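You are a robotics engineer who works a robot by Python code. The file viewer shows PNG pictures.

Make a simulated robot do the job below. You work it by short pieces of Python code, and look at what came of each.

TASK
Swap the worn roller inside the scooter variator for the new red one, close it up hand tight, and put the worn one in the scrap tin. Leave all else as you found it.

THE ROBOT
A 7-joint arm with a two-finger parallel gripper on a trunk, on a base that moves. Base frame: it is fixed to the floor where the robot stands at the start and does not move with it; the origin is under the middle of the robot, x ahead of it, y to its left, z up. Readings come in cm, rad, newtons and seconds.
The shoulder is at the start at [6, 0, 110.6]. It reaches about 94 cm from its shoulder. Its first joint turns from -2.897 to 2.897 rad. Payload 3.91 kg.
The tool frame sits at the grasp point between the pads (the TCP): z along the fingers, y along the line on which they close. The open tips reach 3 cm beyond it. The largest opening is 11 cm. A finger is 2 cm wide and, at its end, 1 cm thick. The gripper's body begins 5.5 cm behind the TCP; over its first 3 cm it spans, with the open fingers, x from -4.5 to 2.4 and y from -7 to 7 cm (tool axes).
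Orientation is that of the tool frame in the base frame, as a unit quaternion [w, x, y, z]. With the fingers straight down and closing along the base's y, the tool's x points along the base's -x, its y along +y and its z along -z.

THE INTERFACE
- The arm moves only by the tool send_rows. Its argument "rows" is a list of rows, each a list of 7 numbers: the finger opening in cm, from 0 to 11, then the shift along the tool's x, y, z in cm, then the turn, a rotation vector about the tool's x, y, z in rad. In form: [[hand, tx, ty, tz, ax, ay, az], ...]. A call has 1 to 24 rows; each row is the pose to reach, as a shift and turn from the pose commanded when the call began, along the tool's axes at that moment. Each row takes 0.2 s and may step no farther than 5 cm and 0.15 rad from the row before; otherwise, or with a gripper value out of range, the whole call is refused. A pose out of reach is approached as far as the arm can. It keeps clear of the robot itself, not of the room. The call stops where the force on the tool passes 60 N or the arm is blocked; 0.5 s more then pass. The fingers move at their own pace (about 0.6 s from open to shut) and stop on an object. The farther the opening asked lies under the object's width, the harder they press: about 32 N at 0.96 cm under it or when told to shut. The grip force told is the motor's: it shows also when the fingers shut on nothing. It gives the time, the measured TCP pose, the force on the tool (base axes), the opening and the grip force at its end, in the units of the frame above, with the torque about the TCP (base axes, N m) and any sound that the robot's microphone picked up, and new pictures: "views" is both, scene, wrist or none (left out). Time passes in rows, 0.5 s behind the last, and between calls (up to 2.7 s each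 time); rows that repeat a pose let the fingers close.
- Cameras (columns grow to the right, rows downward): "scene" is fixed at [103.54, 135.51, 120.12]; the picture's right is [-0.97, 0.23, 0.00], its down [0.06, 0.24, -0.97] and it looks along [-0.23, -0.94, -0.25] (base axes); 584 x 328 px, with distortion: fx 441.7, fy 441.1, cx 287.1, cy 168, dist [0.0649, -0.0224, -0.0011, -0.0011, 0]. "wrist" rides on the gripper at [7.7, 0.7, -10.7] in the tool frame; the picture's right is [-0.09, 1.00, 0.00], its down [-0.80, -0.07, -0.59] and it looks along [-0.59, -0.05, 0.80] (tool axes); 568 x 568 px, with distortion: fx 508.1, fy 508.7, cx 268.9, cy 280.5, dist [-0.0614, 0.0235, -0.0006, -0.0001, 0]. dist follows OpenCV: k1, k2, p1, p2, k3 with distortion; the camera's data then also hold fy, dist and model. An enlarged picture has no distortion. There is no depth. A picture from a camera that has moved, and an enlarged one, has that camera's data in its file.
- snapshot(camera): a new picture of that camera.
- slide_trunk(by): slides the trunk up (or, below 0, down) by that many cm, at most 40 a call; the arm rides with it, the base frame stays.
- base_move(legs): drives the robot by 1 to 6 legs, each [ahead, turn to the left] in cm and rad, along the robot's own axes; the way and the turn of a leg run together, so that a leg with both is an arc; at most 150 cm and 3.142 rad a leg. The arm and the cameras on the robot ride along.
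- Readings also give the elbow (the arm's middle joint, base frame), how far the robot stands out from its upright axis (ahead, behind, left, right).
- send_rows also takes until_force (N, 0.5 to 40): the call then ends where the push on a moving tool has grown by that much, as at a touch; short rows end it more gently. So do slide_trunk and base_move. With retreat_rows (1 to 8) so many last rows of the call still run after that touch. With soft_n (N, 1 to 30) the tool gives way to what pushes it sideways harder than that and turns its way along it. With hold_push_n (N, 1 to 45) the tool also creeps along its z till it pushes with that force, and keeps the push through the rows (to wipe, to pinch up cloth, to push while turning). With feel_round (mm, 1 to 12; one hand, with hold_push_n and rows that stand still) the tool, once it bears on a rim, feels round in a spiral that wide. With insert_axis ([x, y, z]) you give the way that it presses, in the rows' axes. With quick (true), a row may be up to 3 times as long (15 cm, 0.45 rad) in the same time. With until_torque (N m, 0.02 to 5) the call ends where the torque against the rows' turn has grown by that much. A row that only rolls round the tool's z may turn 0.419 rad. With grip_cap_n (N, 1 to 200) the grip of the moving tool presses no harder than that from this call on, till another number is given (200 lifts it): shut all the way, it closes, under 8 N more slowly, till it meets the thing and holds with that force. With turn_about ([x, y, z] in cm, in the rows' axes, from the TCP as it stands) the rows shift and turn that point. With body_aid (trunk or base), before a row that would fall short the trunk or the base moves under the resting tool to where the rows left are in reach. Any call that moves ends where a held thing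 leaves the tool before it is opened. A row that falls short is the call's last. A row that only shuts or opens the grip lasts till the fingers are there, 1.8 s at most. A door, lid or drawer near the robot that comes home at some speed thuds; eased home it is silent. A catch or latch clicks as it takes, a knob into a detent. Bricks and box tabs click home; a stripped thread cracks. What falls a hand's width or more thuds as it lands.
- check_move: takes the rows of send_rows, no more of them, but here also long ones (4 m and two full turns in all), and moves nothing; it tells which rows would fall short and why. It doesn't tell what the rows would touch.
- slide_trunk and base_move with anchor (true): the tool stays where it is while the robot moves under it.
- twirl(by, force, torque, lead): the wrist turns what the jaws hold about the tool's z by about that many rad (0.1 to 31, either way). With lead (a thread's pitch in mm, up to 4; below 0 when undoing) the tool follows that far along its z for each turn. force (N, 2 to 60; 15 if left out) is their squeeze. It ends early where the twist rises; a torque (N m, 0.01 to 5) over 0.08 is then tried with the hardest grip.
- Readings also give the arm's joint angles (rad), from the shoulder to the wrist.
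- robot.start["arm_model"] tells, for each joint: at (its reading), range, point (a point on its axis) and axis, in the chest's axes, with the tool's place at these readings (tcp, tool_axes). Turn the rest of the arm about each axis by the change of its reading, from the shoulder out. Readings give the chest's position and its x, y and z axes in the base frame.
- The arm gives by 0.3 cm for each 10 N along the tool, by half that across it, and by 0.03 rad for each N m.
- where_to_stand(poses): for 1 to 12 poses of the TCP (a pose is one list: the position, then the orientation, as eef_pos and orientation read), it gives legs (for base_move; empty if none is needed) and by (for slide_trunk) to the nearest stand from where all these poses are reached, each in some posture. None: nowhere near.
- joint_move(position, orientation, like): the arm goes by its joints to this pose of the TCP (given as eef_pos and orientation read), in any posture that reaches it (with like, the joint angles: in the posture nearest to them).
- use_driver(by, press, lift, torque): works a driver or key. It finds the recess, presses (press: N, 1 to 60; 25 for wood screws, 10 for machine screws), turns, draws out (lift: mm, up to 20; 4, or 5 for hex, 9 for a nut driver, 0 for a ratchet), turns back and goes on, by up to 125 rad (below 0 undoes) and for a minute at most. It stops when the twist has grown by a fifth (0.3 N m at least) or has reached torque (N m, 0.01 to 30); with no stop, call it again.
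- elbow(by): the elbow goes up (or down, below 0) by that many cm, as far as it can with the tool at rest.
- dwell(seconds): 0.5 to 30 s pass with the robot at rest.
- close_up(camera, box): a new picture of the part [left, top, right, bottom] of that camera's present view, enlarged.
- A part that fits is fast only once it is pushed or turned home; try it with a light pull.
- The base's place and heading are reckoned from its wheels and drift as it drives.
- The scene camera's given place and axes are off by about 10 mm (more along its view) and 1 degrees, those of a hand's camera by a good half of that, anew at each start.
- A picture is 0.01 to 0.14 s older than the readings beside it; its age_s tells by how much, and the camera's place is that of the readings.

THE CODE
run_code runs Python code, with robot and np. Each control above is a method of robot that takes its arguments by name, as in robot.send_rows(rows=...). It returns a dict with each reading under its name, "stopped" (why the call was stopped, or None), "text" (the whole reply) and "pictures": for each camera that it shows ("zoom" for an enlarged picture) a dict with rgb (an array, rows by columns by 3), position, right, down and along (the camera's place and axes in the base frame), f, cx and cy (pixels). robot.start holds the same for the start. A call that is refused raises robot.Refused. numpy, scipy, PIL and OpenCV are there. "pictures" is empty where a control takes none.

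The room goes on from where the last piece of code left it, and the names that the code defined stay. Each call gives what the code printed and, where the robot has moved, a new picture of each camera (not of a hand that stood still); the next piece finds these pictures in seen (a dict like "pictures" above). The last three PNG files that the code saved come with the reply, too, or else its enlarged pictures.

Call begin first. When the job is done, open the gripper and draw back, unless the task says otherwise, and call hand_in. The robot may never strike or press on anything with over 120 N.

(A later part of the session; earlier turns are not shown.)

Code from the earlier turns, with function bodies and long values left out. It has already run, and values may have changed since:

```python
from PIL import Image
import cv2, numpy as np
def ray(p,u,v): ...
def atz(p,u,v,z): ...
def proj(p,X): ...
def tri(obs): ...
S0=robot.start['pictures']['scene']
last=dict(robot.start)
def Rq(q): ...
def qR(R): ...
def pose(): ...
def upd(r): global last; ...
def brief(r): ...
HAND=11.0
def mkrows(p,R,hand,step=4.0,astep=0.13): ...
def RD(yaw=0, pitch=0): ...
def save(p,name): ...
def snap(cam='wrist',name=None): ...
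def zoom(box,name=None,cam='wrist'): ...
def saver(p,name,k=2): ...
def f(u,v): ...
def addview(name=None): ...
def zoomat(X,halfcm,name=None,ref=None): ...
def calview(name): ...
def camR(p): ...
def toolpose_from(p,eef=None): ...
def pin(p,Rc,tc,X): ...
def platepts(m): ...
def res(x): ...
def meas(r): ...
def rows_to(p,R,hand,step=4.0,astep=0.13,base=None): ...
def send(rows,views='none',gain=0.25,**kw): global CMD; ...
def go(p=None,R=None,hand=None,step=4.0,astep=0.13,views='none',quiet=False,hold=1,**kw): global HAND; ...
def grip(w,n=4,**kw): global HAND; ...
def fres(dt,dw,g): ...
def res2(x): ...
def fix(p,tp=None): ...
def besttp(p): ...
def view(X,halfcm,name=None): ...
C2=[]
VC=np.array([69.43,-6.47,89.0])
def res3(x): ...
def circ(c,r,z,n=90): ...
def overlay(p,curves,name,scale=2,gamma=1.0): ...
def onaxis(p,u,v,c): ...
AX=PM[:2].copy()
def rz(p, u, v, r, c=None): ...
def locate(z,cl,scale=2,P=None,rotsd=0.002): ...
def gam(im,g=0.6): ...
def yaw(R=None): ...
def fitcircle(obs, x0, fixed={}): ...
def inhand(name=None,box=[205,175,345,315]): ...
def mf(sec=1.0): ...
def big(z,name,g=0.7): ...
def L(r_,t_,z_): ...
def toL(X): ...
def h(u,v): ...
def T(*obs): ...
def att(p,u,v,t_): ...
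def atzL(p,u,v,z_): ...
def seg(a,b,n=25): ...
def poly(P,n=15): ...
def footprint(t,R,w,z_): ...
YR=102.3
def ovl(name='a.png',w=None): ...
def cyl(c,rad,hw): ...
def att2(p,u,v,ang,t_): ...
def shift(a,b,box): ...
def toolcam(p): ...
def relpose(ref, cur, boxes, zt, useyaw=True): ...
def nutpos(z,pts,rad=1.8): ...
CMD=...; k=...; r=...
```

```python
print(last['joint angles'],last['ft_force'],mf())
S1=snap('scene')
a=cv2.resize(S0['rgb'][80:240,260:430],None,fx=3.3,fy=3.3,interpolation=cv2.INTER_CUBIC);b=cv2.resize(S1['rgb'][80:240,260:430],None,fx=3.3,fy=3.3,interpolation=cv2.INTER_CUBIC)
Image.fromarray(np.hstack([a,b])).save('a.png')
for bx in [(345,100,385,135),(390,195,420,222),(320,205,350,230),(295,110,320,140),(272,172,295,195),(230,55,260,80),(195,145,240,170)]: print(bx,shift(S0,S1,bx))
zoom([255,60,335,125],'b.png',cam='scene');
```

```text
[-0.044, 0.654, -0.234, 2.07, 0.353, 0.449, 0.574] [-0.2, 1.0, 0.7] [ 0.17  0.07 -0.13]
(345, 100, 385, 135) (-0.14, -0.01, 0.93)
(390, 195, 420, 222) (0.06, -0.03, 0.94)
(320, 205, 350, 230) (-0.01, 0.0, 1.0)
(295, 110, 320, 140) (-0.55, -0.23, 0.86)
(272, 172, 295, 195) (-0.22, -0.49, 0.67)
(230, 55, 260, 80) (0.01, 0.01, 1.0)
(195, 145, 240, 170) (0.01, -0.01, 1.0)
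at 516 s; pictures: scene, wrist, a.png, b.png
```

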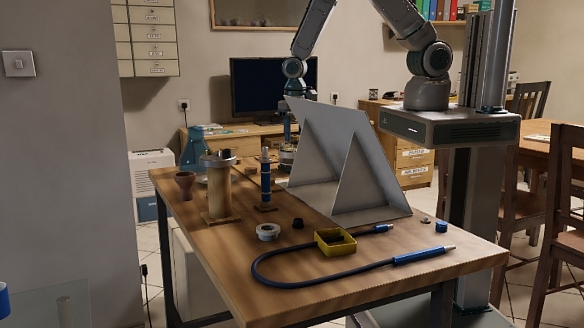

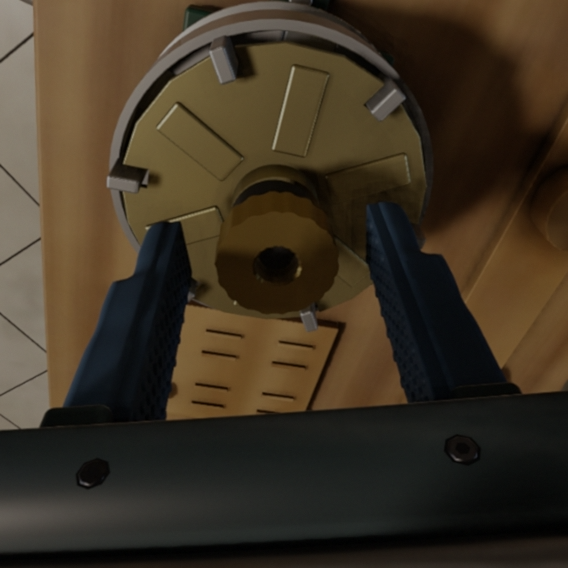

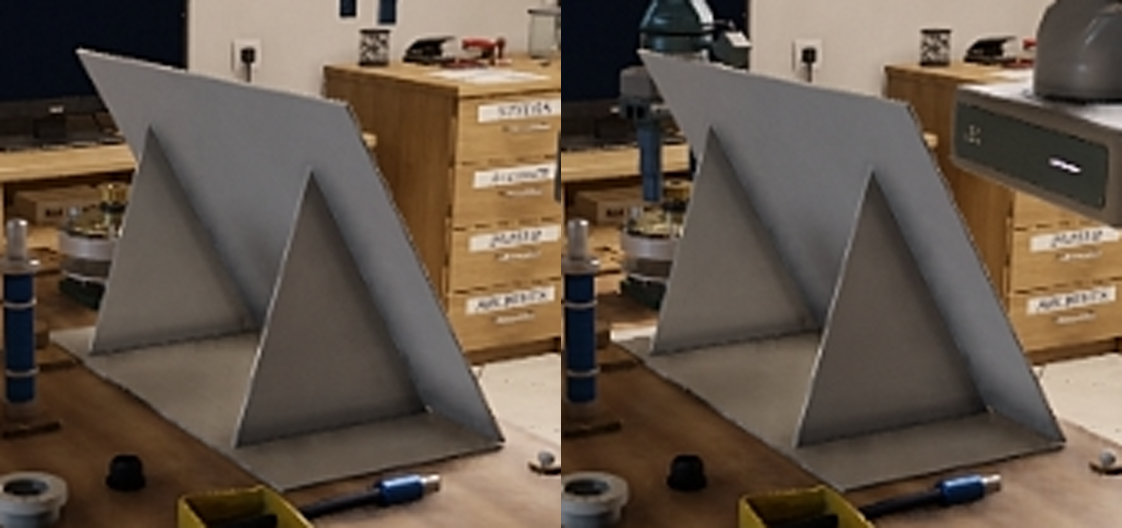

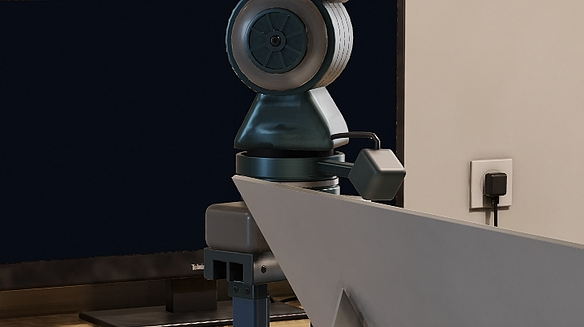

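```python
HAND=4.7
ZN=93.42
def wind(to,z_):
    y0=yaw(CMD[1])
    if y0<-100:y0+=360
    n=int(np.ceil(abs(to-y0)/100))
    for i in range(1,n+1): go([*AX,z_],RD(y0+(to-y0)*i/n),astep=0.145,quiet=True,hold=0 if i<n else 2)
    go([*AX,z_],RD(to),quiet=True)
done=False
def stroke(z_,n=5,tq=0.15):
    global done
    wind(165,z_)
    r=grip(0,n=5,grip_cap_n=25)
    for k in range(n):
        rows=[[HAND,0,0,0.2*a/6.283,0,0,a] for a in (0.13,0.26,0.39,0.52)]
        r=send(rows,gain=0,until_torque=tq); print(' ',round(yaw(),1),r['eef_pos'],r['ft_force'],r['wrist_torque'],r['gripper_width'],r['stopped'])
        if r['stopped'] or abs(r['wrist_torque'][2])>0.14: done=True; return
    grip(4.7,n=3)
for s_ in range(3):
    stroke(ZN); ZN-=0.083
    if done: break
z=view([*AX,90.5],3.0,'a.png')
```

```text
t 525.8 pos [69.55, -6.39, 93.38] q [0.001, 0.991, -0.131, 0.0] F [-0.2, -0.4, 0.8] T [-0.03, -0.01, 0.01] w 3.41 gf 25.7 stop None
  135.1 [69.55, -6.39, 93.37] [2.2, 0.3, 2.7] [-0.04, 0.03, 0.03] 3.41 None
  105.4 [69.55, -6.4, 93.36] [0.5, 1.4, 3.3] [0.0, 0.01, 0.0] 3.41 None
  75.6 [69.64, -6.52, 93.37] [-0.3, 1.9, 0.1] [0.02, 0.01, 0.02] 3.41 None
  45.5 [69.63, -6.52, 93.36] [0.1, 2.4, -0.4] [-0.04, -0.04, 0.0] 3.41 None
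  15.7 [69.63, -6.52, 93.34] [-0.8, 3.7, -0.5] [0.04, 0.03, 0.02] 3.41 None
t 532.3 pos [69.65, -6.67, 93.37] q [0.0, -0.137, 0.991, 0.0] F [0.2, 0.0, 0.7] T [0.0, 0.01, 0.04] w 4.73 gf 0.1 stop None
t 539.4 pos [69.62, -6.56, 93.26] q [-0.001, 0.991, -0.131, 0.0] F [0.1, 3.0, 0.3] T [0.02, -0.02, 0.03] w 3.44 gf 25.1 stop None
  135.1 [69.61, -6.57, 93.25] [0.0, 3.1, 0.1] [0.02, 0.02, 0.03] 3.44 None
  105.4 [69.6, -6.57, 93.24] [-0.5, 4.5, 3.5] [-0.04, 0.04, 0.05] 3.44 None
  75.5 [69.59, -6.57, 93.22] [-0.2, 1.0, 0.6] [0.01, -0.02, 0.03] 3.44 None
  45.8 [69.58, -6.56, 93.21] [1.1, 1.7, -0.2] [0.06, 0.02, 0.05] 3.44 None
  15.9 [69.59, -6.46, 93.24] [0.2, 0.3, 0.3] [-0.1, 0.02, -0.01] 3.44 None
t 546.2 pos [69.59, -6.47, 93.23] q [0.001, -0.139, 0.99, -0.001] F [-0.3, 0.2, 0.4] T [0.03, 0.03, 0.0] w 4.73 gf 0.1 stop None
t 553.0 pos [69.43, -6.48, 93.27] q [-0.002, 0.991, -0.13, 0.001] F [-0.1, 3.1, -0.4] T [0.02, -0.01, 0.03] w 3.43 gf 24.5 stop None
  135.2 [69.43, -6.48, 93.26] [0.5, 2.7, 1.3] [-0.02, 0.03, 0.03] 3.43 None
  105.1 [69.43, -6.48, 93.24] [0.4, 3.7, 1.2] [0.04, 0.04, 0.02] 3.43 None
  75.7 [69.44, -6.48, 93.23] [0.0, 3.5, 0.1] [0.0, 0.01, 0.07] 3.43 None
  45.8 [69.57, -6.27, 93.22] [0.4, 3.3, -0.2] [-0.03, -0.04, 0.02] 3.43 None
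  15.9 [69.57, -6.27, 93.21] [0.6, 3.8, -0.2] [0.01, 0.01, 0.05] 3.43 None
t 559.8 pos [69.57, -6.63, 93.11] q [0.002, -0.136, 0.991, -0.001] F [0.2, 0.2, -0.5] T [-0.01, -0.01, 0.04] w 4.74 gf 0.0 stop None
at 560 s; pictures: scene, wrist, a.png
```

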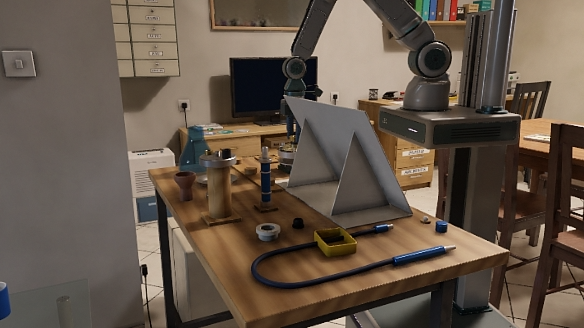

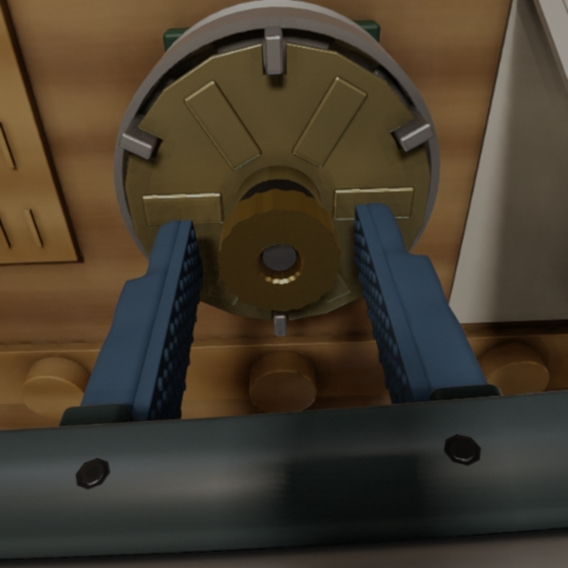

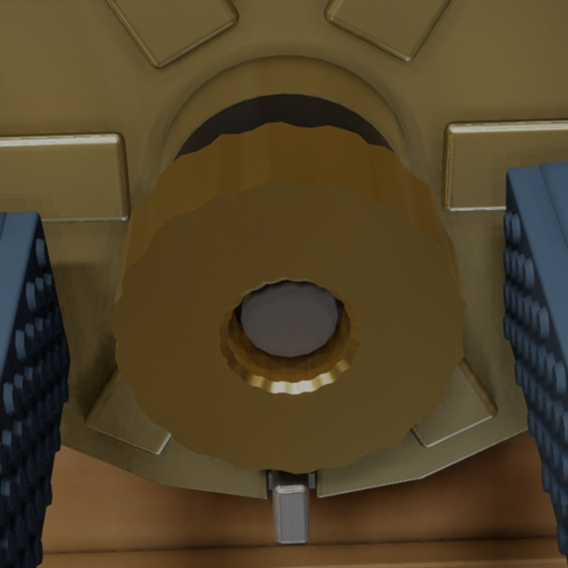

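```python
AX0=AX.copy(); AX=AX0+[0.02,0.06]
wind(165,93.1)
r=grip(0,n=5,grip_cap_n=200)
done=False
for k in range(17):
    r=send([[HAND,0,0,0.2*0.15/6.283,0,0,0.15]]*2,gain=0,until_torque=0.2); print(' ',round(yaw(),1),r['eef_pos'],r['ft_force'],r['wrist_torque'],r['gripper_width'],r['stopped'])
    if r['stopped'] or abs(r['wrist_torque'][2])>0.2: done=True;break
inhand('a.png');
```

```text
t 566.3 pos [69.55, -6.52, 93.17] q [0.002, 0.991, -0.131, 0.001] F [-0.4, 0.1, 0.5] T [-0.01, 0.0, 0.02] w 3.46 gf 31.6 stop None
  156.6 [69.55, -6.53, 93.17] [-0.5, 0.0, 0.8] [0.01, 0.0, 0.05] 3.46 None
  147.5 [69.55, -6.54, 93.16] [-0.4, 0.0, 0.7] [0.02, -0.01, 0.05] 3.46 None
  139.1 [69.55, -6.54, 93.16] [2.5, -0.7, -0.3] [0.01, 0.05, 0.05] 3.46 None
  130.6 [69.54, -6.55, 93.15] [3.4, 0.2, -0.7] [-0.14, 0.12, 0.04] 3.46 None
  122.1 [69.54, -6.56, 93.15] [2.9, -0.6, 0.7] [-0.01, 0.02, 0.04] 3.46 None
  113.3 [69.54, -6.56, 93.14] [-0.6, -0.2, 0.6] [0.03, 0.01, 0.03] 3.46 None
  105.0 [69.53, -6.56, 93.14] [-0.2, 0.8, 1.4] [0.0, -0.04, 0.01] 3.46 None
  96.2 [69.49, -6.58, 93.18] [-0.4, -0.4, 0.7] [-0.04, -0.04, 0.05] 3.46 None
  87.7 [69.49, -6.58, 93.17] [-0.3, 0.2, 0.3] [-0.02, 0.02, 0.05] 3.46 None
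  79.0 [69.48, -6.58, 93.17] [-0.4, 0.2, -0.3] [-0.01, 0.04, 0.02] 3.46 None
  70.3 [69.47, -6.58, 93.16] [-3.1, 1.1, -3.4] [0.0, -0.07, 0.02] 3.46 None
  62.3 [69.47, -6.57, 93.16] [-3.6, 0.7, -1.9] [-0.05, -0.08, 0.1] 3.46 None
  53.5 [69.46, -6.57, 93.16] [-3.1, -1.2, -0.2] [0.01, -0.05, 0.25] 3.46 None
at 574 s; pictures: scene, wrist, a.png
```

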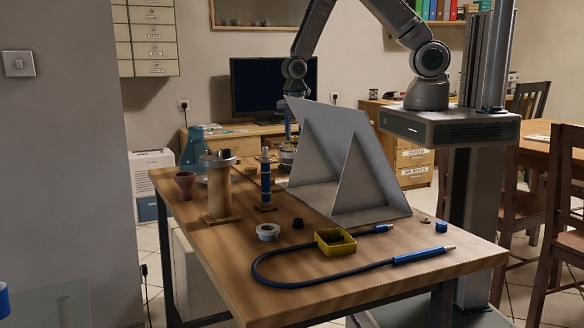

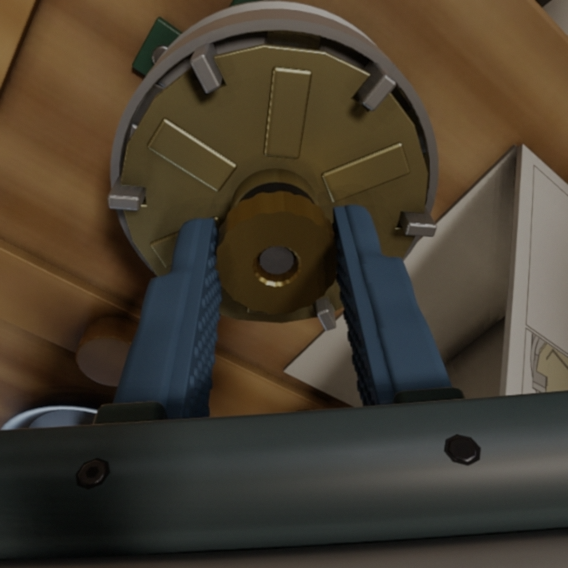

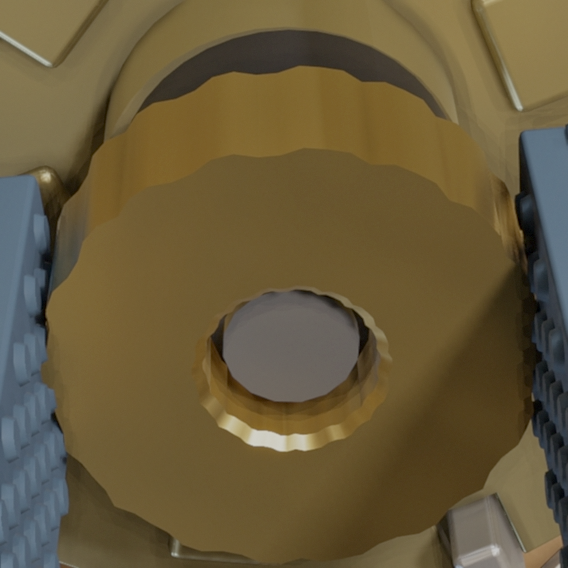

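```python
ims=[inhand()['rgb']]
for k in range(10):
    r=send([[HAND,0,0,0.001,0,0,0.05]]*2,gain=0); print(' ',round(yaw(),1),r['eef_pos'],r['ft_force'],r['wrist_torque'],r['gripper_width'],r['stopped'],[l for l in r['text'].split('\n') if 'sound' in l or 'crack' in l or 'click' in l])
    if abs(r['wrist_torque'][2])>0.5: break
ims.append(inhand()['rgb']); Image.fromarray(gam(np.hstack(ims),0.7)).save('a.png')
```

```text
50.9 [69.46, -6.57, 93.15] [-2.7, -0.7, 0.0] [-0.02, -0.02, 0.29] 3.46 None []
  48.3 [69.46, -6.57, 93.15] [-2.8, 0.3, -0.2] [-0.02, -0.09, 0.28] 3.46 None []
  45.4 [69.46, -6.57, 93.15] [-3.0, 0.1, -0.1] [-0.06, -0.09, 0.26] 3.46 None []
  42.6 [69.46, -6.56, 93.15] [-3.0, -0.3, 0.5] [-0.02, -0.08, 0.29] 3.46 None []
  40.2 [69.48, -6.54, 93.15] [-2.4, 1.1, 0.3] [0.05, 0.03, 0.58] 3.45 None []
at 577 s; pictures: scene, wrist, a.png
```

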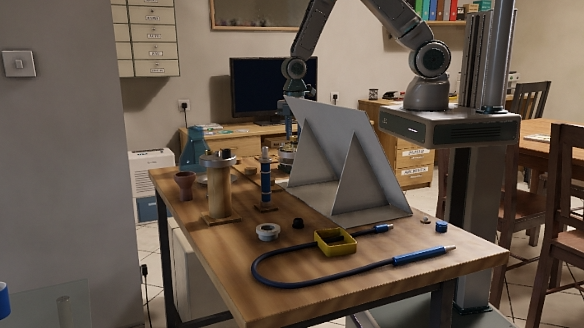

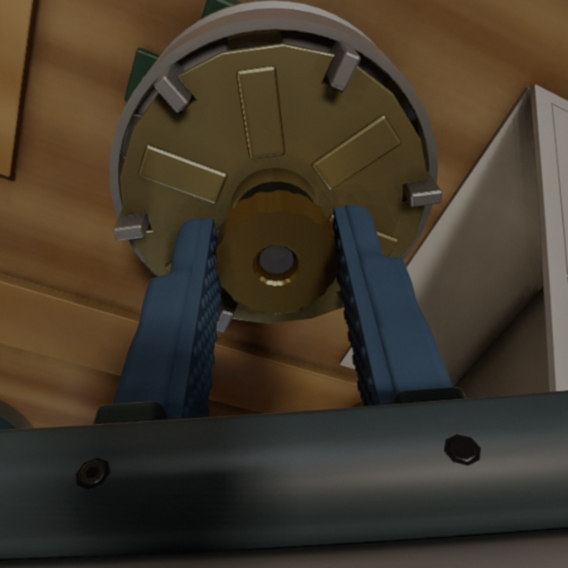

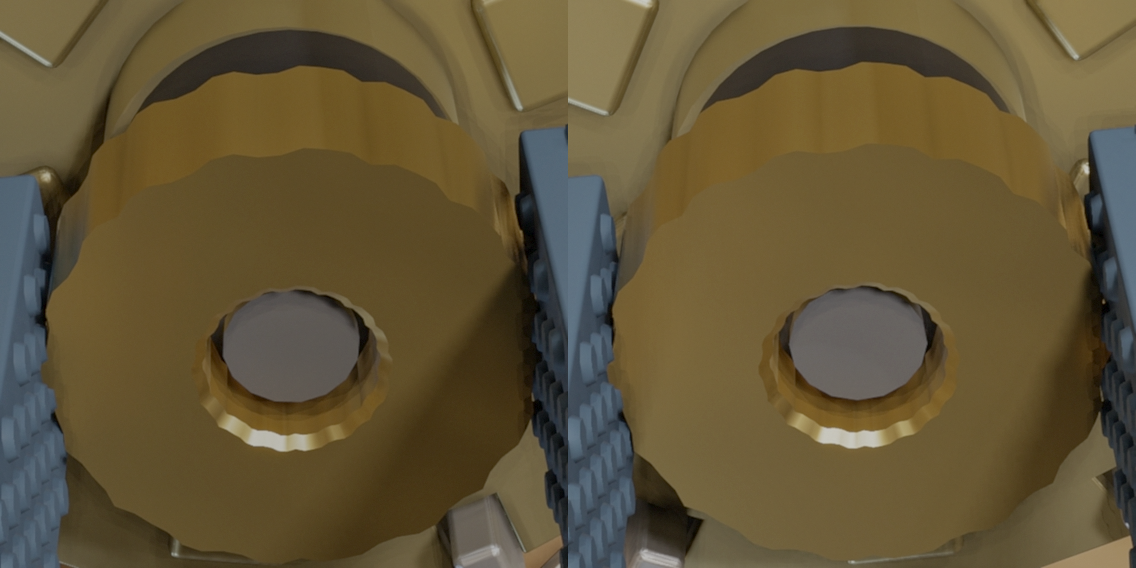

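```python
r=upd(robot.dwell(seconds=0.5)); print(r['wrist_torque'],yaw())
r=send([[HAND,0,0,0,0,0,0.012]]*2,gain=0); print(round(yaw(),1),r['wrist_torque'],r['gripper_width']); print(r['text'][-200:])
grip(5.0)
CMD=list(pose())
go([*AX,97],RD(40),step=1.5)
AX=AX0
go([62,-8.5,97],RD(15,22),hand=8)
z=view(VC,6.2); Image.fromarray(gam(np.hstack([C2[1]['rgb'],z['rgb']]),0.75)).save('a.png')
```

```text
[0.02, 0.03, 0.57] 39.98613047493275
39.5 [0.03, 0.02, 0.6] 3.45

robot x, y, heading: [20.12, 0.07, 0.0]
stands out: [54.9, 25.0, 25.8, 25.8]
chest position: [20.06, 0.06, 115.92]
chest axes: [[1.0, -0.0007, -0.0001], [0.0007, 1.0, -0.0001], [0.0001, 0.0001, 1.0]]
t 579.3 pos [69.53, -6.54, 93.22] q [0.001, -0.327, 0.945, 0.001] F [1.0, -0.1, 0.7] T [-0.01, 0.01, 0.01] w 5.06 gf 0.1 stop None
t 580.4 pos [69.82, -6.41, 96.91] q [-0.003, -0.342, 0.94, -0.002] F [0.3, -0.2, 0.5] T [-0.02, -0.01, 0.01] w 5.06 gf 0.0 stop None
t 582.1 pos [61.99, -8.49, 96.85] q [0.189, -0.129, 0.973, 0.024] F [0.4, -0.3, 0.3] T [0.01, 0.01, -0.01] w 7.98 gf 0.1 stop None
at 582 s; pictures: scene, wrist, a.png
```

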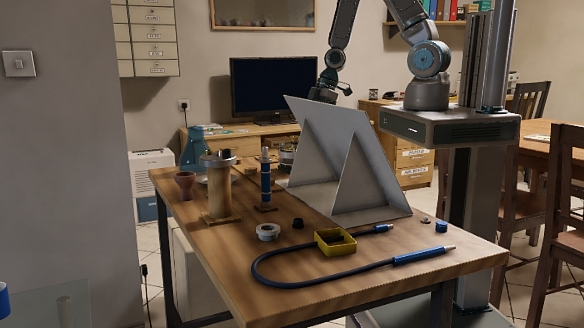

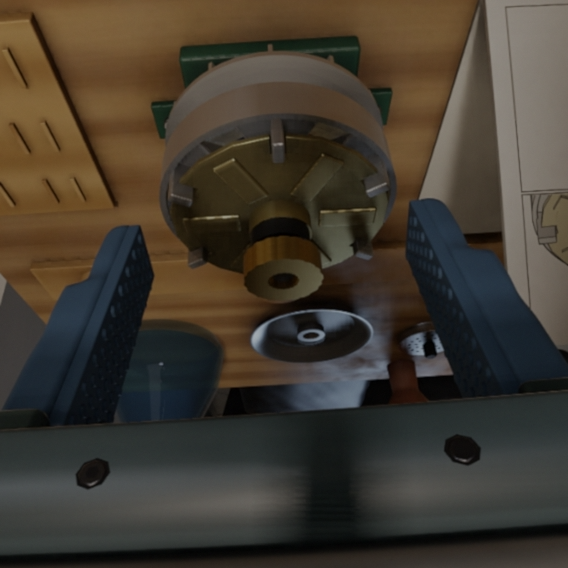

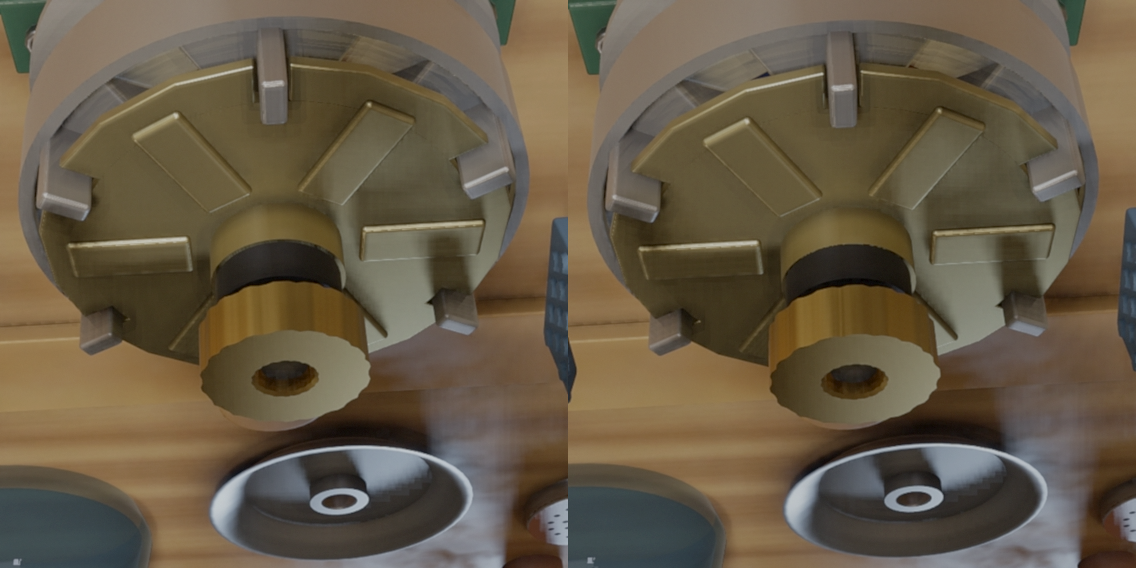

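```python
S1=snap('scene'); Image.fromarray(cv2.resize(gam(S1['rgb'][100:,380:],0.55),None,fx=4.5,fy=4.5,interpolation=cv2.INTER_CUBIC)).save('a.png')
Image.fromarray(cv2.resize(gam(S0['rgb'][100:,380:],0.55),None,fx=4.5,fy=4.5,interpolation=cv2.INTER_CUBIC)).save('b.png')
print(robot.where_to_stand(poses=[[75.2,56.8,86]+qR(RD(13)),[75.2,56.8,100]+qR(RD(13))])['text'])
```

```text
legs: [[0.0, 0.785], [21.21, 0.0], [0.0, -0.785]]
by: 0.0
at 582 s; pictures: scene, wrist, a.png, b.png
```

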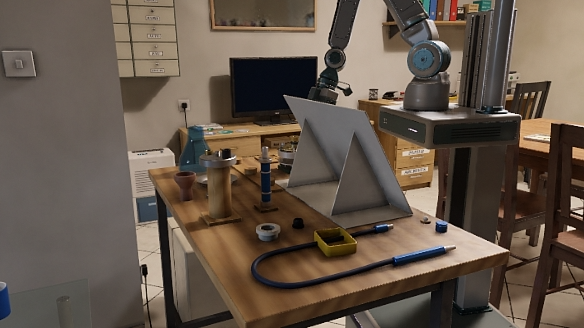

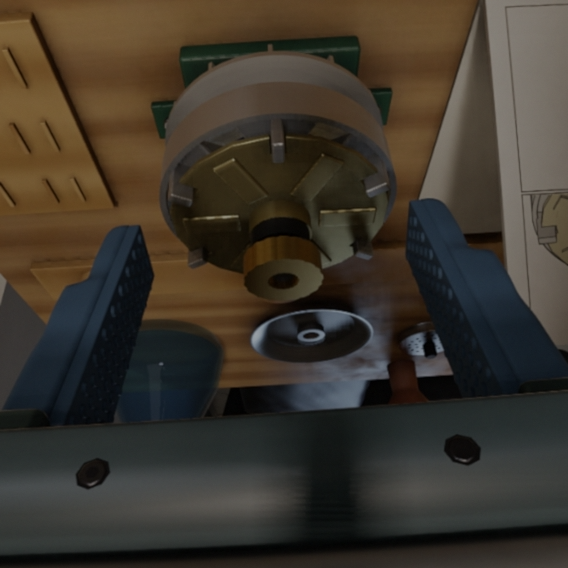

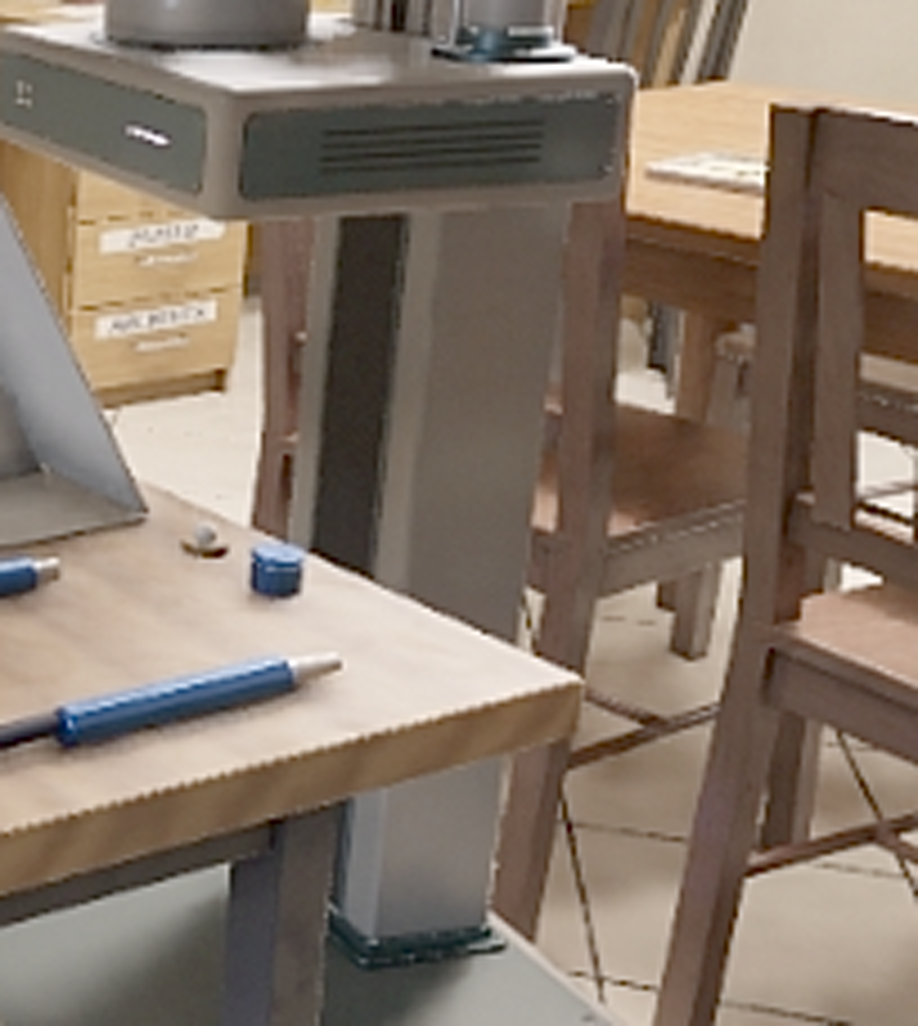

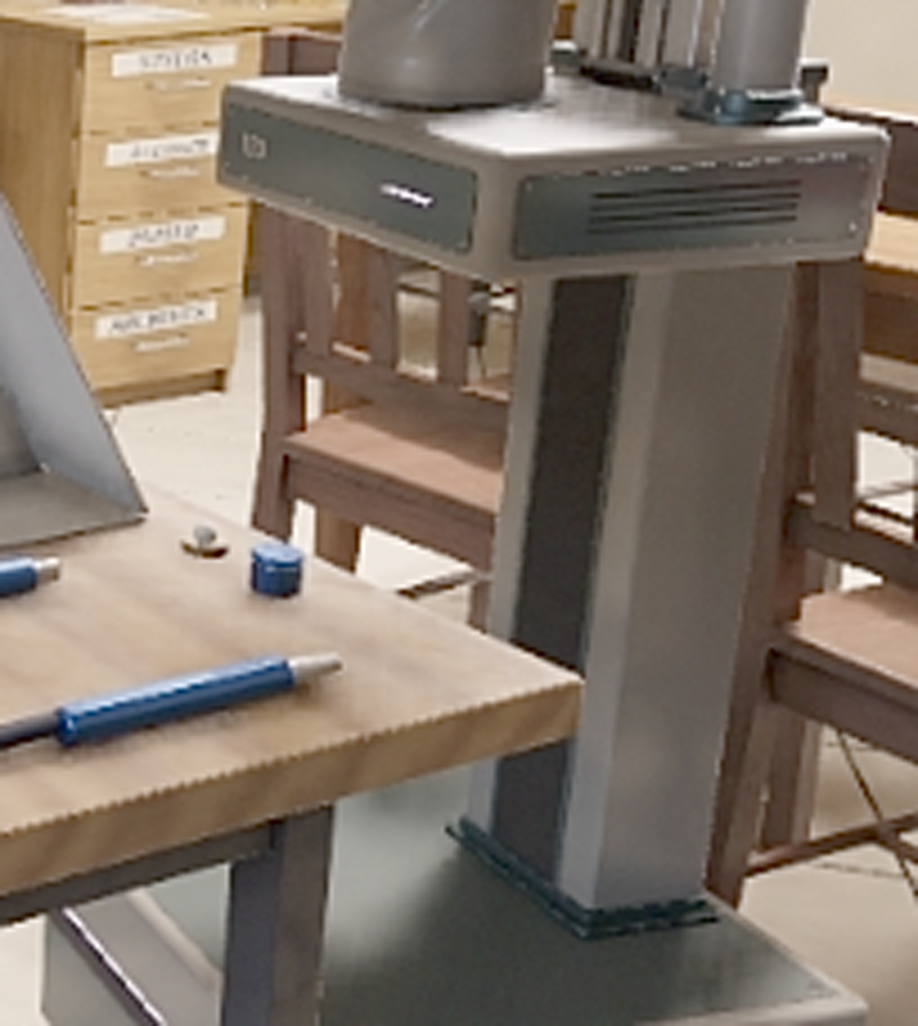

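```python
print('chair seat corner',atz(S1,551,242,45),'other',atz(S1,513,221,45),'table leg',atz(S1,443,281,74))
go([62,-15,99],RD(15,0),quiet=True,hand=3.0)
go([66,-22,97],RD(60,0),quiet=True)
go(L(18.39,-4.5,93),RD(YR),quiet=True)
go(L(18.39,-4.5,87),RD(YR),step=2,until_force=5)
z=view(L(18.39,-4.5,81.7),2.5); print(toL(z['tp'][0]))
overlay(z,[cyl([18.39,-4.5,81.7],1.0,0.62)],'b.png',gamma=0.6,scale=1);
```

```text
chair seat corner [-40.144  -4.057  45.   ] other [-41.888 -27.348  45.   ] table leg [52.435 61.536 74.   ]
t 590.0 pos [69.09, -25.45, 87.01] q [0.0, 0.78, -0.626, 0.001] F [-0.4, -0.4, -0.1] T [-0.03, -0.02, -0.03] w 3.03 gf 0.0 stop None
[18.444 -4.573 86.978]
at 590 s; pictures: scene, wrist, b.png
```

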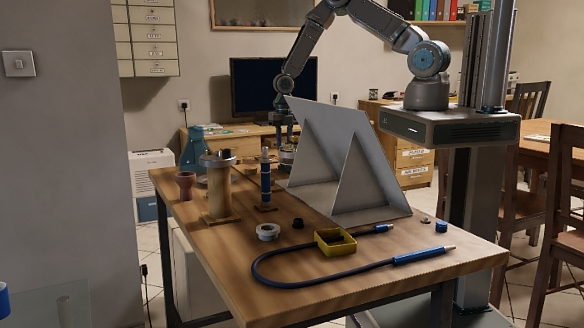

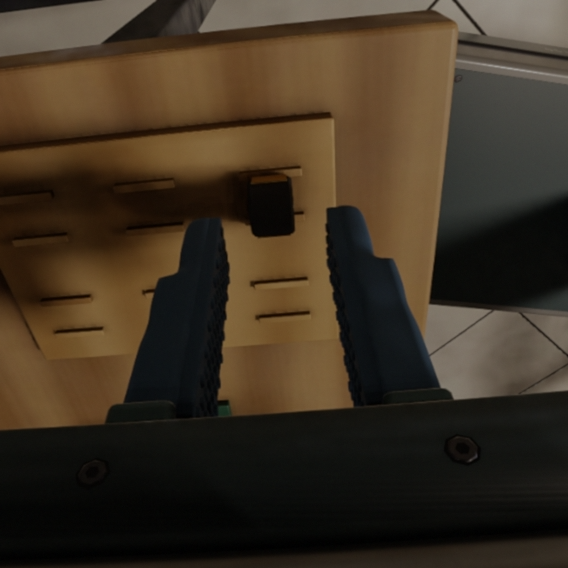

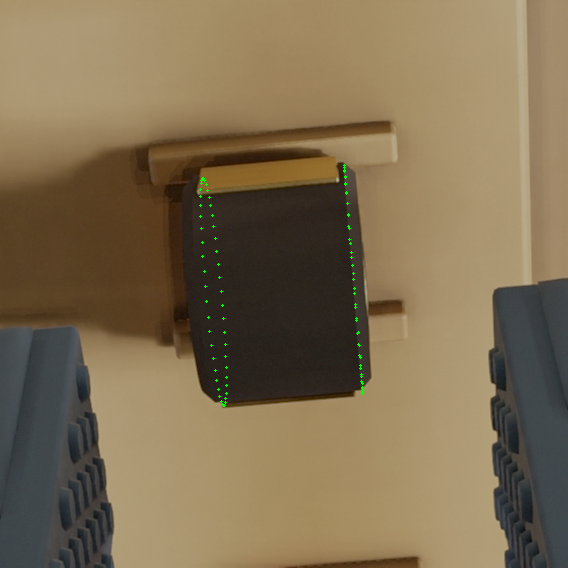

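```python
go(L(18.39,-4.5,84.6),RD(YR),step=0.5,until_force=4)
r=grip(0,n=7,grip_cap_n=22); print(mf())
go(CMD[0]+[0,0,3],step=0.6,quiet=True)
go(L(18.39,-4.5,100),RD(YR),step=3,quiet=True)
go([62,-20,112],RD(50),step=3,quiet=True)
go([58,-6,116],RD(0),step=3)
inhand('a.png'); print(last['text'])
```

```text
t 591.4 pos [69.13, -25.5, 84.57] q [0.0, 0.78, -0.626, 0.001] F [-0.6, -0.4, -1.1] T [0.02, -0.02, 0.0] w 3.03 gf 0.1 stop None
t 593.6 pos [69.14, -25.5, 84.55] q [0.001, 0.78, -0.626, -0.002] F [-0.4, 0.7, -0.1] T [0.0, 0.02, -0.01] w 1.43 gf 18.6 stop None
[0.01 0.46 0.13]
t 601.6 pos [58.1, -6.13, 116.01] q [0.001, 0.0, 1.0, 0.001] F [-0.8, -0.5, -0.3] T [0.03, 0.02, -0.01] w 1.43 gf 18.5 stop None
clock: 601.6
eef_pos: [58.1, -6.13, 116.01]
orientation: [0.001, 0.0, 1.0, 0.001]
ft_force: [-0.8, -0.5, -0.3]
wrist_torque: [0.03, 0.02, -0.01]
gripper_width: 1.43
gripper_force: 18.5
joint angles: [0.705, -0.056, 0.499, 2.248, 0.037, 0.941, -0.229]
elbow: [28.11, 0.48, 153.86]
joints allow a turn about the tool's z of: [4.538, -2.793]
trunk travel left (down, up): [-60.4, 0.6]
robot x, y, heading: [20.12, 0.07, 0.0]
stands out: [43.1, 25.0, 25.8, 25.8]
chest position: [20.21, -0.05, 115.96]
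chest axes: [[1.0, -0.0008, -0.0002], [0.0008, 1.0, 0.0003], [0.0002, -0.0003, 1.0]]
at 602 s; pictures: scene, wrist, a.png
```

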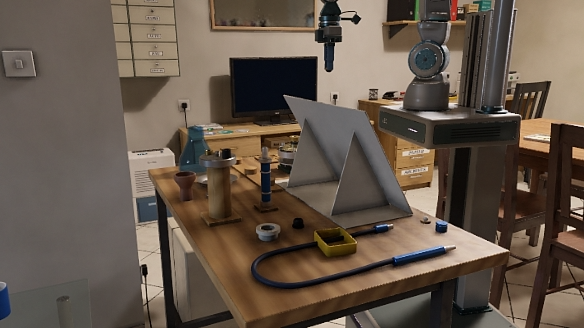

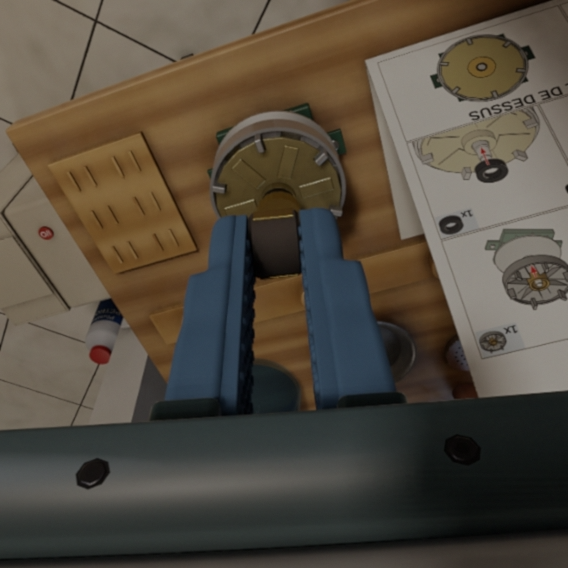

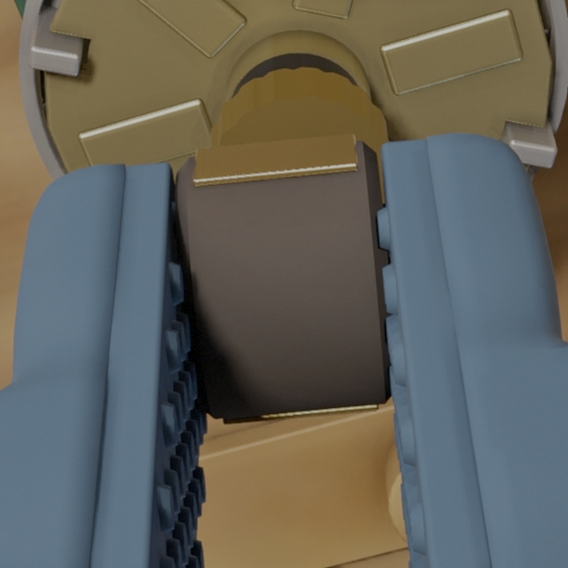

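```python
r=upd(robot.base_move(legs=[[-7,0],[0,1.62],[46,0]])); print(r['stopped'],r['robot x, y, heading'],r['gripper_width'])
if not r['stopped']:
    r=upd(robot.base_move(legs=[[0,-1.40],[6,0]])); print(r['text'])
CMD=list(pose())
```

```text
None [12.55, 45.66, 1.588] 1.43
clock: 613.8
eef_pos: [57.33, 49.63, 115.98]
orientation: [0.002, -0.112, 0.994, 0.001]
ft_force: [-0.7, -0.1, -0.1]
wrist_torque: [0.03, -0.01, 0.01]
gripper_width: 1.43
gripper_force: 18.8
joint angles: [0.703, -0.056, 0.499, 2.246, 0.037, 0.942, -0.229]
elbow: [26.69, 49.59, 154.01]
trunk travel left (down, up): [-60.4, 0.6]
robot x, y, heading: [19.11, 47.33, 0.224]
stands out: [43.1, 25.6, 25.8, 25.8]
chest position: [18.96, 46.98, 115.82]
chest axes: [[0.9749, 0.2226, 0.0003], [-0.2226, 0.9749, -0.0001], [-0.0003, 0.0, 1.0]]
at 614 s; pictures: scene, wrist
```

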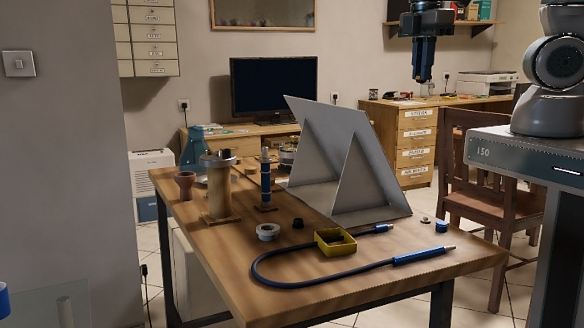

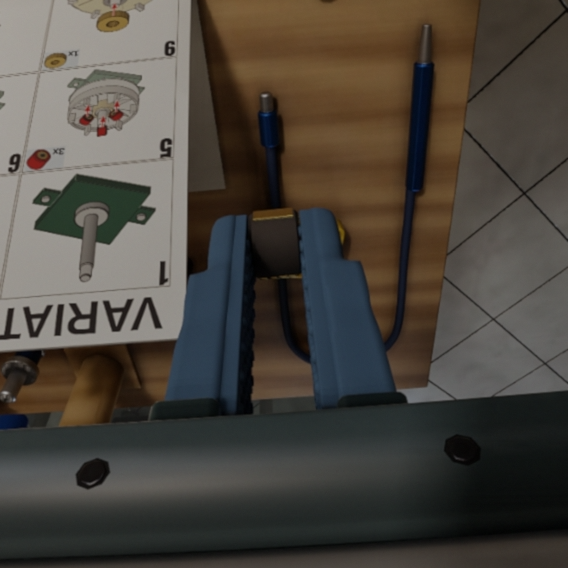

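```python
Fa=fix(seen['wrist'])
go([71,58.5,114],RD(13),step=3)
TA=view([75,55.5,82],6.5,'a.png')
print('card corner',atz(Fa,180,338,107.3))
go([76,59,100],RD(13),step=2,until_force=6)
TB=view([75,55.5,82],6.5,'b.png')
print(last['elbow'])
```

```text
t 615.5 pos [70.98, 58.3, 114.14] q [0.0, -0.112, 0.994, 0.001] F [0.4, -0.1, -0.2] T [0.02, -0.03, 0.02] w 1.43 gf 18.4 stop None
card corner [ 67.045  46.06  107.3  ]
t 621.9 pos [75.93, 58.91, 99.94] q [0.0, -0.112, 0.994, 0.001] F [-0.6, 0.1, -0.2] T [0.03, 0.0, -0.04] w 1.43 gf 18.4 stop None
[51.68, 47.0, 142.87]
at 622 s; pictures: scene, wrist, a.png, b.png
```

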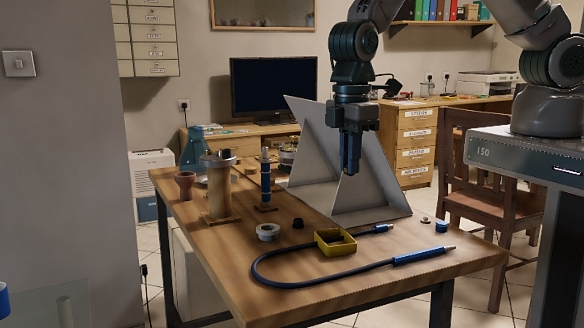

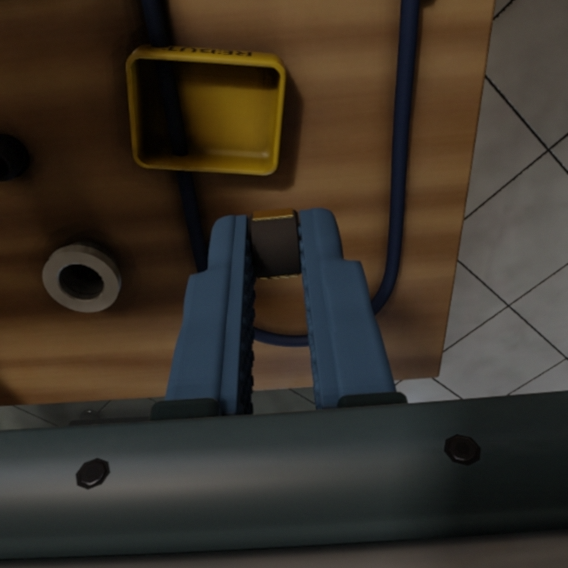

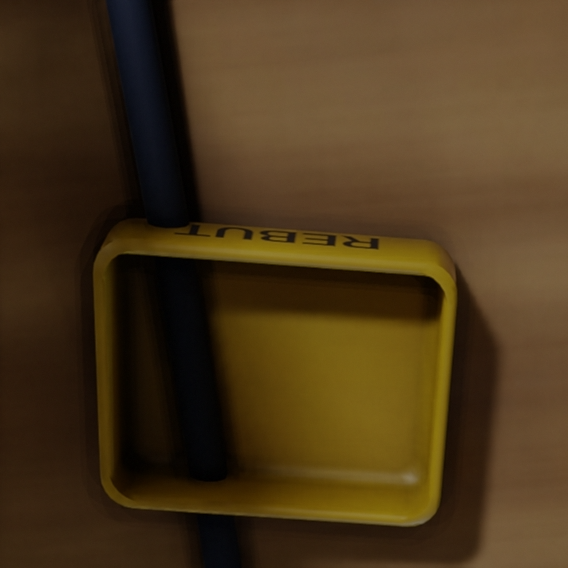

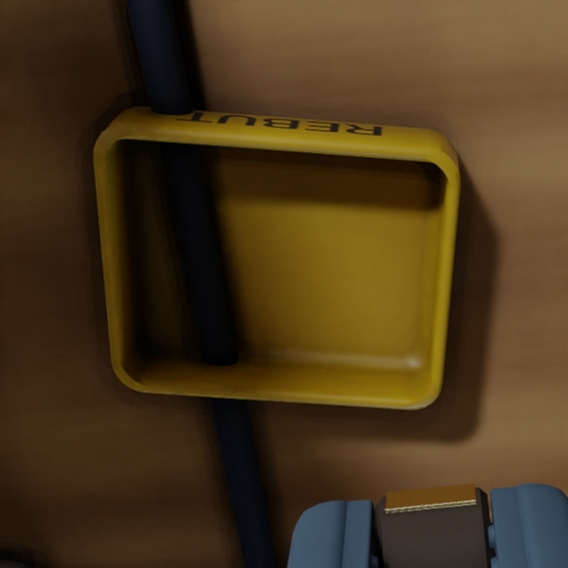

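```python
for zz in (82.7,83.2,83.7):
    print(zz,[atz(TB,*uv,zz)[:2] for uv in [(97,132),(460,160),(440,410),(115,392)]])
print('bottom near edge',atz(TB,280,115,80.2),'rim near',[atz(TB,278,143,zz) for zz in (82.7,83.2,83.7)])
print('hose',atz(TB,190,150,80.9),atz(TB,220,360,80.9),'edge',atz(TB,215,150,80.9),atz(TB,240,360,80.9))
print('floor far corner',atz(TB,415,362,80.4))
```

```text
82.7 [array([74.534, 51.297]), array([74.096, 59.474]), array([80.228, 59.859]), array([80.774, 51.52 ])]
83.2 [array([74.413, 51.41 ]), array([73.983, 59.441]), array([80.005, 59.819]), array([80.54, 51.63])]
83.7 [array([74.292, 51.524]), array([73.87 , 59.407]), array([79.781, 59.778]), array([80.306, 51.74 ])]
bottom near edge [74.19  55.149 80.2  ] rim near [array([74.255, 55.339, 82.7  ]), array([74.138, 55.38 , 83.2  ]), array([74.022, 55.421, 83.7  ])]
hose [75.098 53.095 80.9  ] [80.338 53.944 80.9  ] edge [75.022 53.693 80.9  ] [80.271 54.477 80.9  ]
floor far corner [79.943 59.174 80.4  ]
at 622 s; pictures: none, as the robot has not moved
```

```python
TIN=np.array([77.1,56.7])
go([*TIN,96],RD(3),step=2,quiet=True)
go([*TIN,88],RD(3),step=1.5,until_force=4)
z=view([*TIN,82.5],5.5)
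overlay(z,[footprint(*z['tp'],2.0,83.0),poly(np.array([[74.45,51.37,83],[74.03,59.45,83],[80.1,59.83,83],[80.63,51.58,83]]))],'a.png',gamma=0.6,scale=1)
zoom([295,170,385,265],'b.png',cam='scene');
```

```text
t 626.8 pos [77.08, 56.65, 87.94] q [-0.002, -0.025, 1.0, 0.0] F [-0.4, -0.5, -0.9] T [0.0, 0.02, 0.0] w 1.43 gf 18.1 stop None
at 627 s; pictures: scene, wrist, a.png, b.png
```

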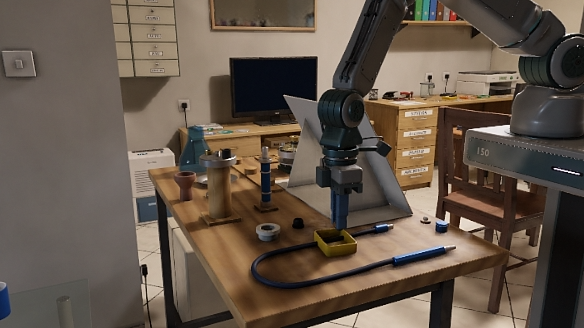

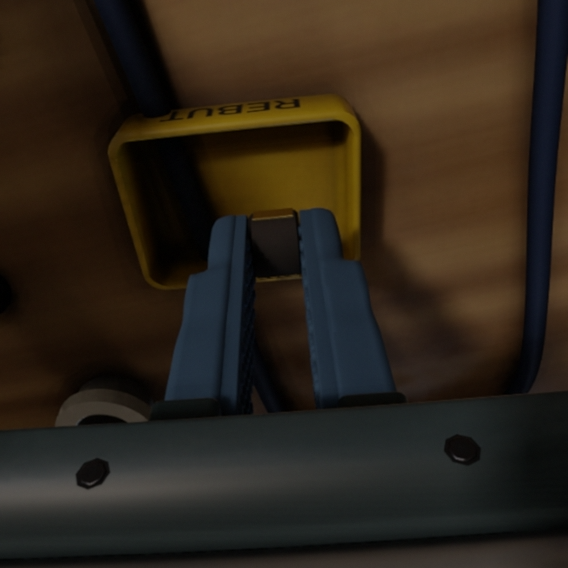

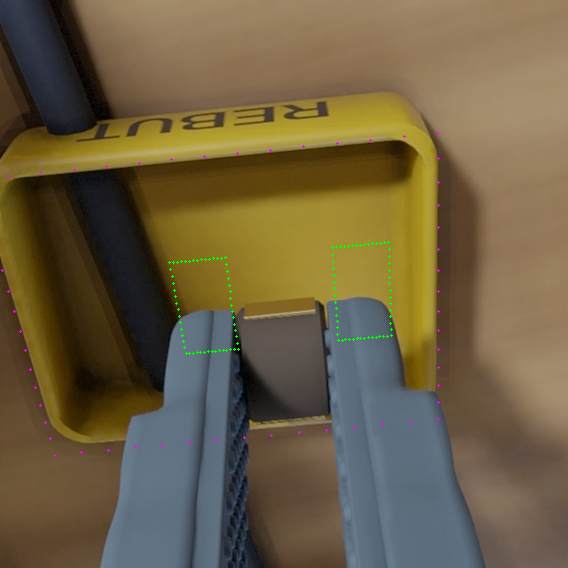

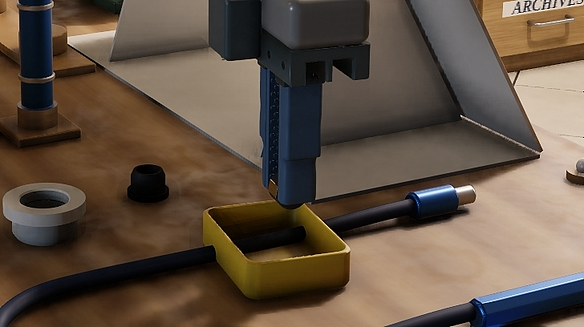

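```python
TIN=np.array([76.95,56.7])
r=go([*TIN,85.6],RD(3),step=0.3,until_force=3)
if not r['stopped']: r=go([*TIN,83.6],RD(3),step=0.12,until_force=2.5,hold=0)
print(mf())
z=view([*TIN,81.5],5.5); Image.fromarray(gam(z['rgb'],0.6)).save('a.png')
```

```text
t 628.9 pos [77.02, 56.75, 85.69] q [-0.002, -0.025, 1.0, 0.0] F [0.2, 1.2, -0.1] T [0.01, 0.0, 0.0] w 1.43 gf 18.3 stop None
t 632.5 pos [77.0, 56.63, 84.1] q [-0.002, -0.025, 1.0, 0.0] F [-0.1, -0.1, 0.5] T [0.0, -0.02, 0.01] w 1.43 gf 18.9 stop stopped in row 15: the force on the tool changed by as much as was asked; the commanded pose now lies on the row's line, as far along as the tool got
[-0.01  0.03  0.63]
at 633 s; pictures: scene, wrist, a.png
```

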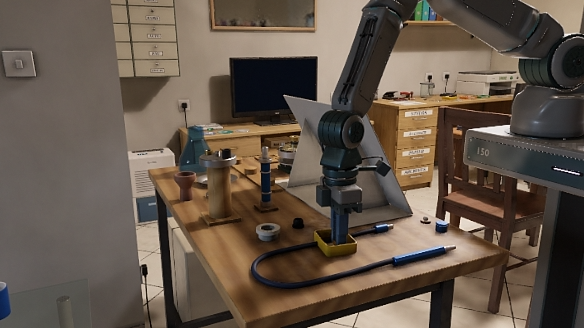

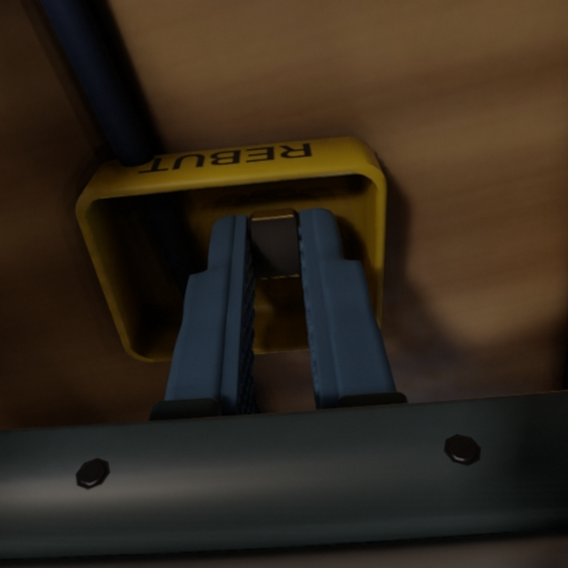

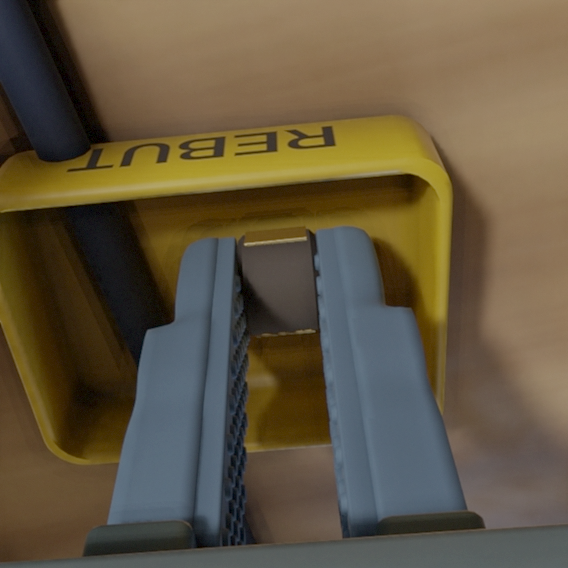

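```python
grip(2.0)
go(CMD[0]+[0,0,5],RD(3),step=0.6,until_force=4)
go([75,58,98],RD(3),step=2,quiet=True)
grip(7,grip_cap_n=200)
z=view([*TIN,81.5],5.5); Image.fromarray(gam(z['rgb'],0.6)).save('a.png')
go([72,60,116],RD(13),step=3,quiet=True)
go([56,52,117],RD(13),hand=11)
S2_=snap('scene')
a=cv2.resize(S0['rgb'][85:300,160:480],None,fx=2.2,fy=2.2,interpolation=cv2.INTER_CUBIC);b=cv2.resize(S2_['rgb'][85:300,160:480],None,fx=2.2,fy=2.2,interpolation=cv2.INTER_CUBIC)
Image.fromarray(np.vstack([a,b])).save('b.png')
zoom([250,130,310,180],'c.png',cam='scene');
```

```text
t 634.4 pos [77.0, 56.63, 84.08] q [0.001, -0.029, 1.0, 0.0] F [-0.8, -1.2, 0.2] T [0.04, -0.02, 0.01] w 2.02 gf 0.1 stop None
t 637.0 pos [76.91, 56.7, 89.06] q [0.001, -0.029, 1.0, 0.0] F [0.0, -0.8, -0.2] T [0.01, 0.0, -0.04] w 2.02 gf 0.0 stop None
t 639.8 pos [74.82, 58.02, 98.09] q [0.001, -0.028, 1.0, 0.0] F [-0.1, -0.2, 0.7] T [0.02, 0.0, -0.04] w 6.98 gf 0.1 stop None
t 643.3 pos [55.71, 52.04, 116.89] q [0.002, -0.116, 0.993, -0.001] F [0.1, 0.5, -0.1] T [-0.01, 0.01, 0.02] w 10.99 gf 0.0 stop None
at 643 s; pictures: scene, wrist, a.png, b.png, c.png
```

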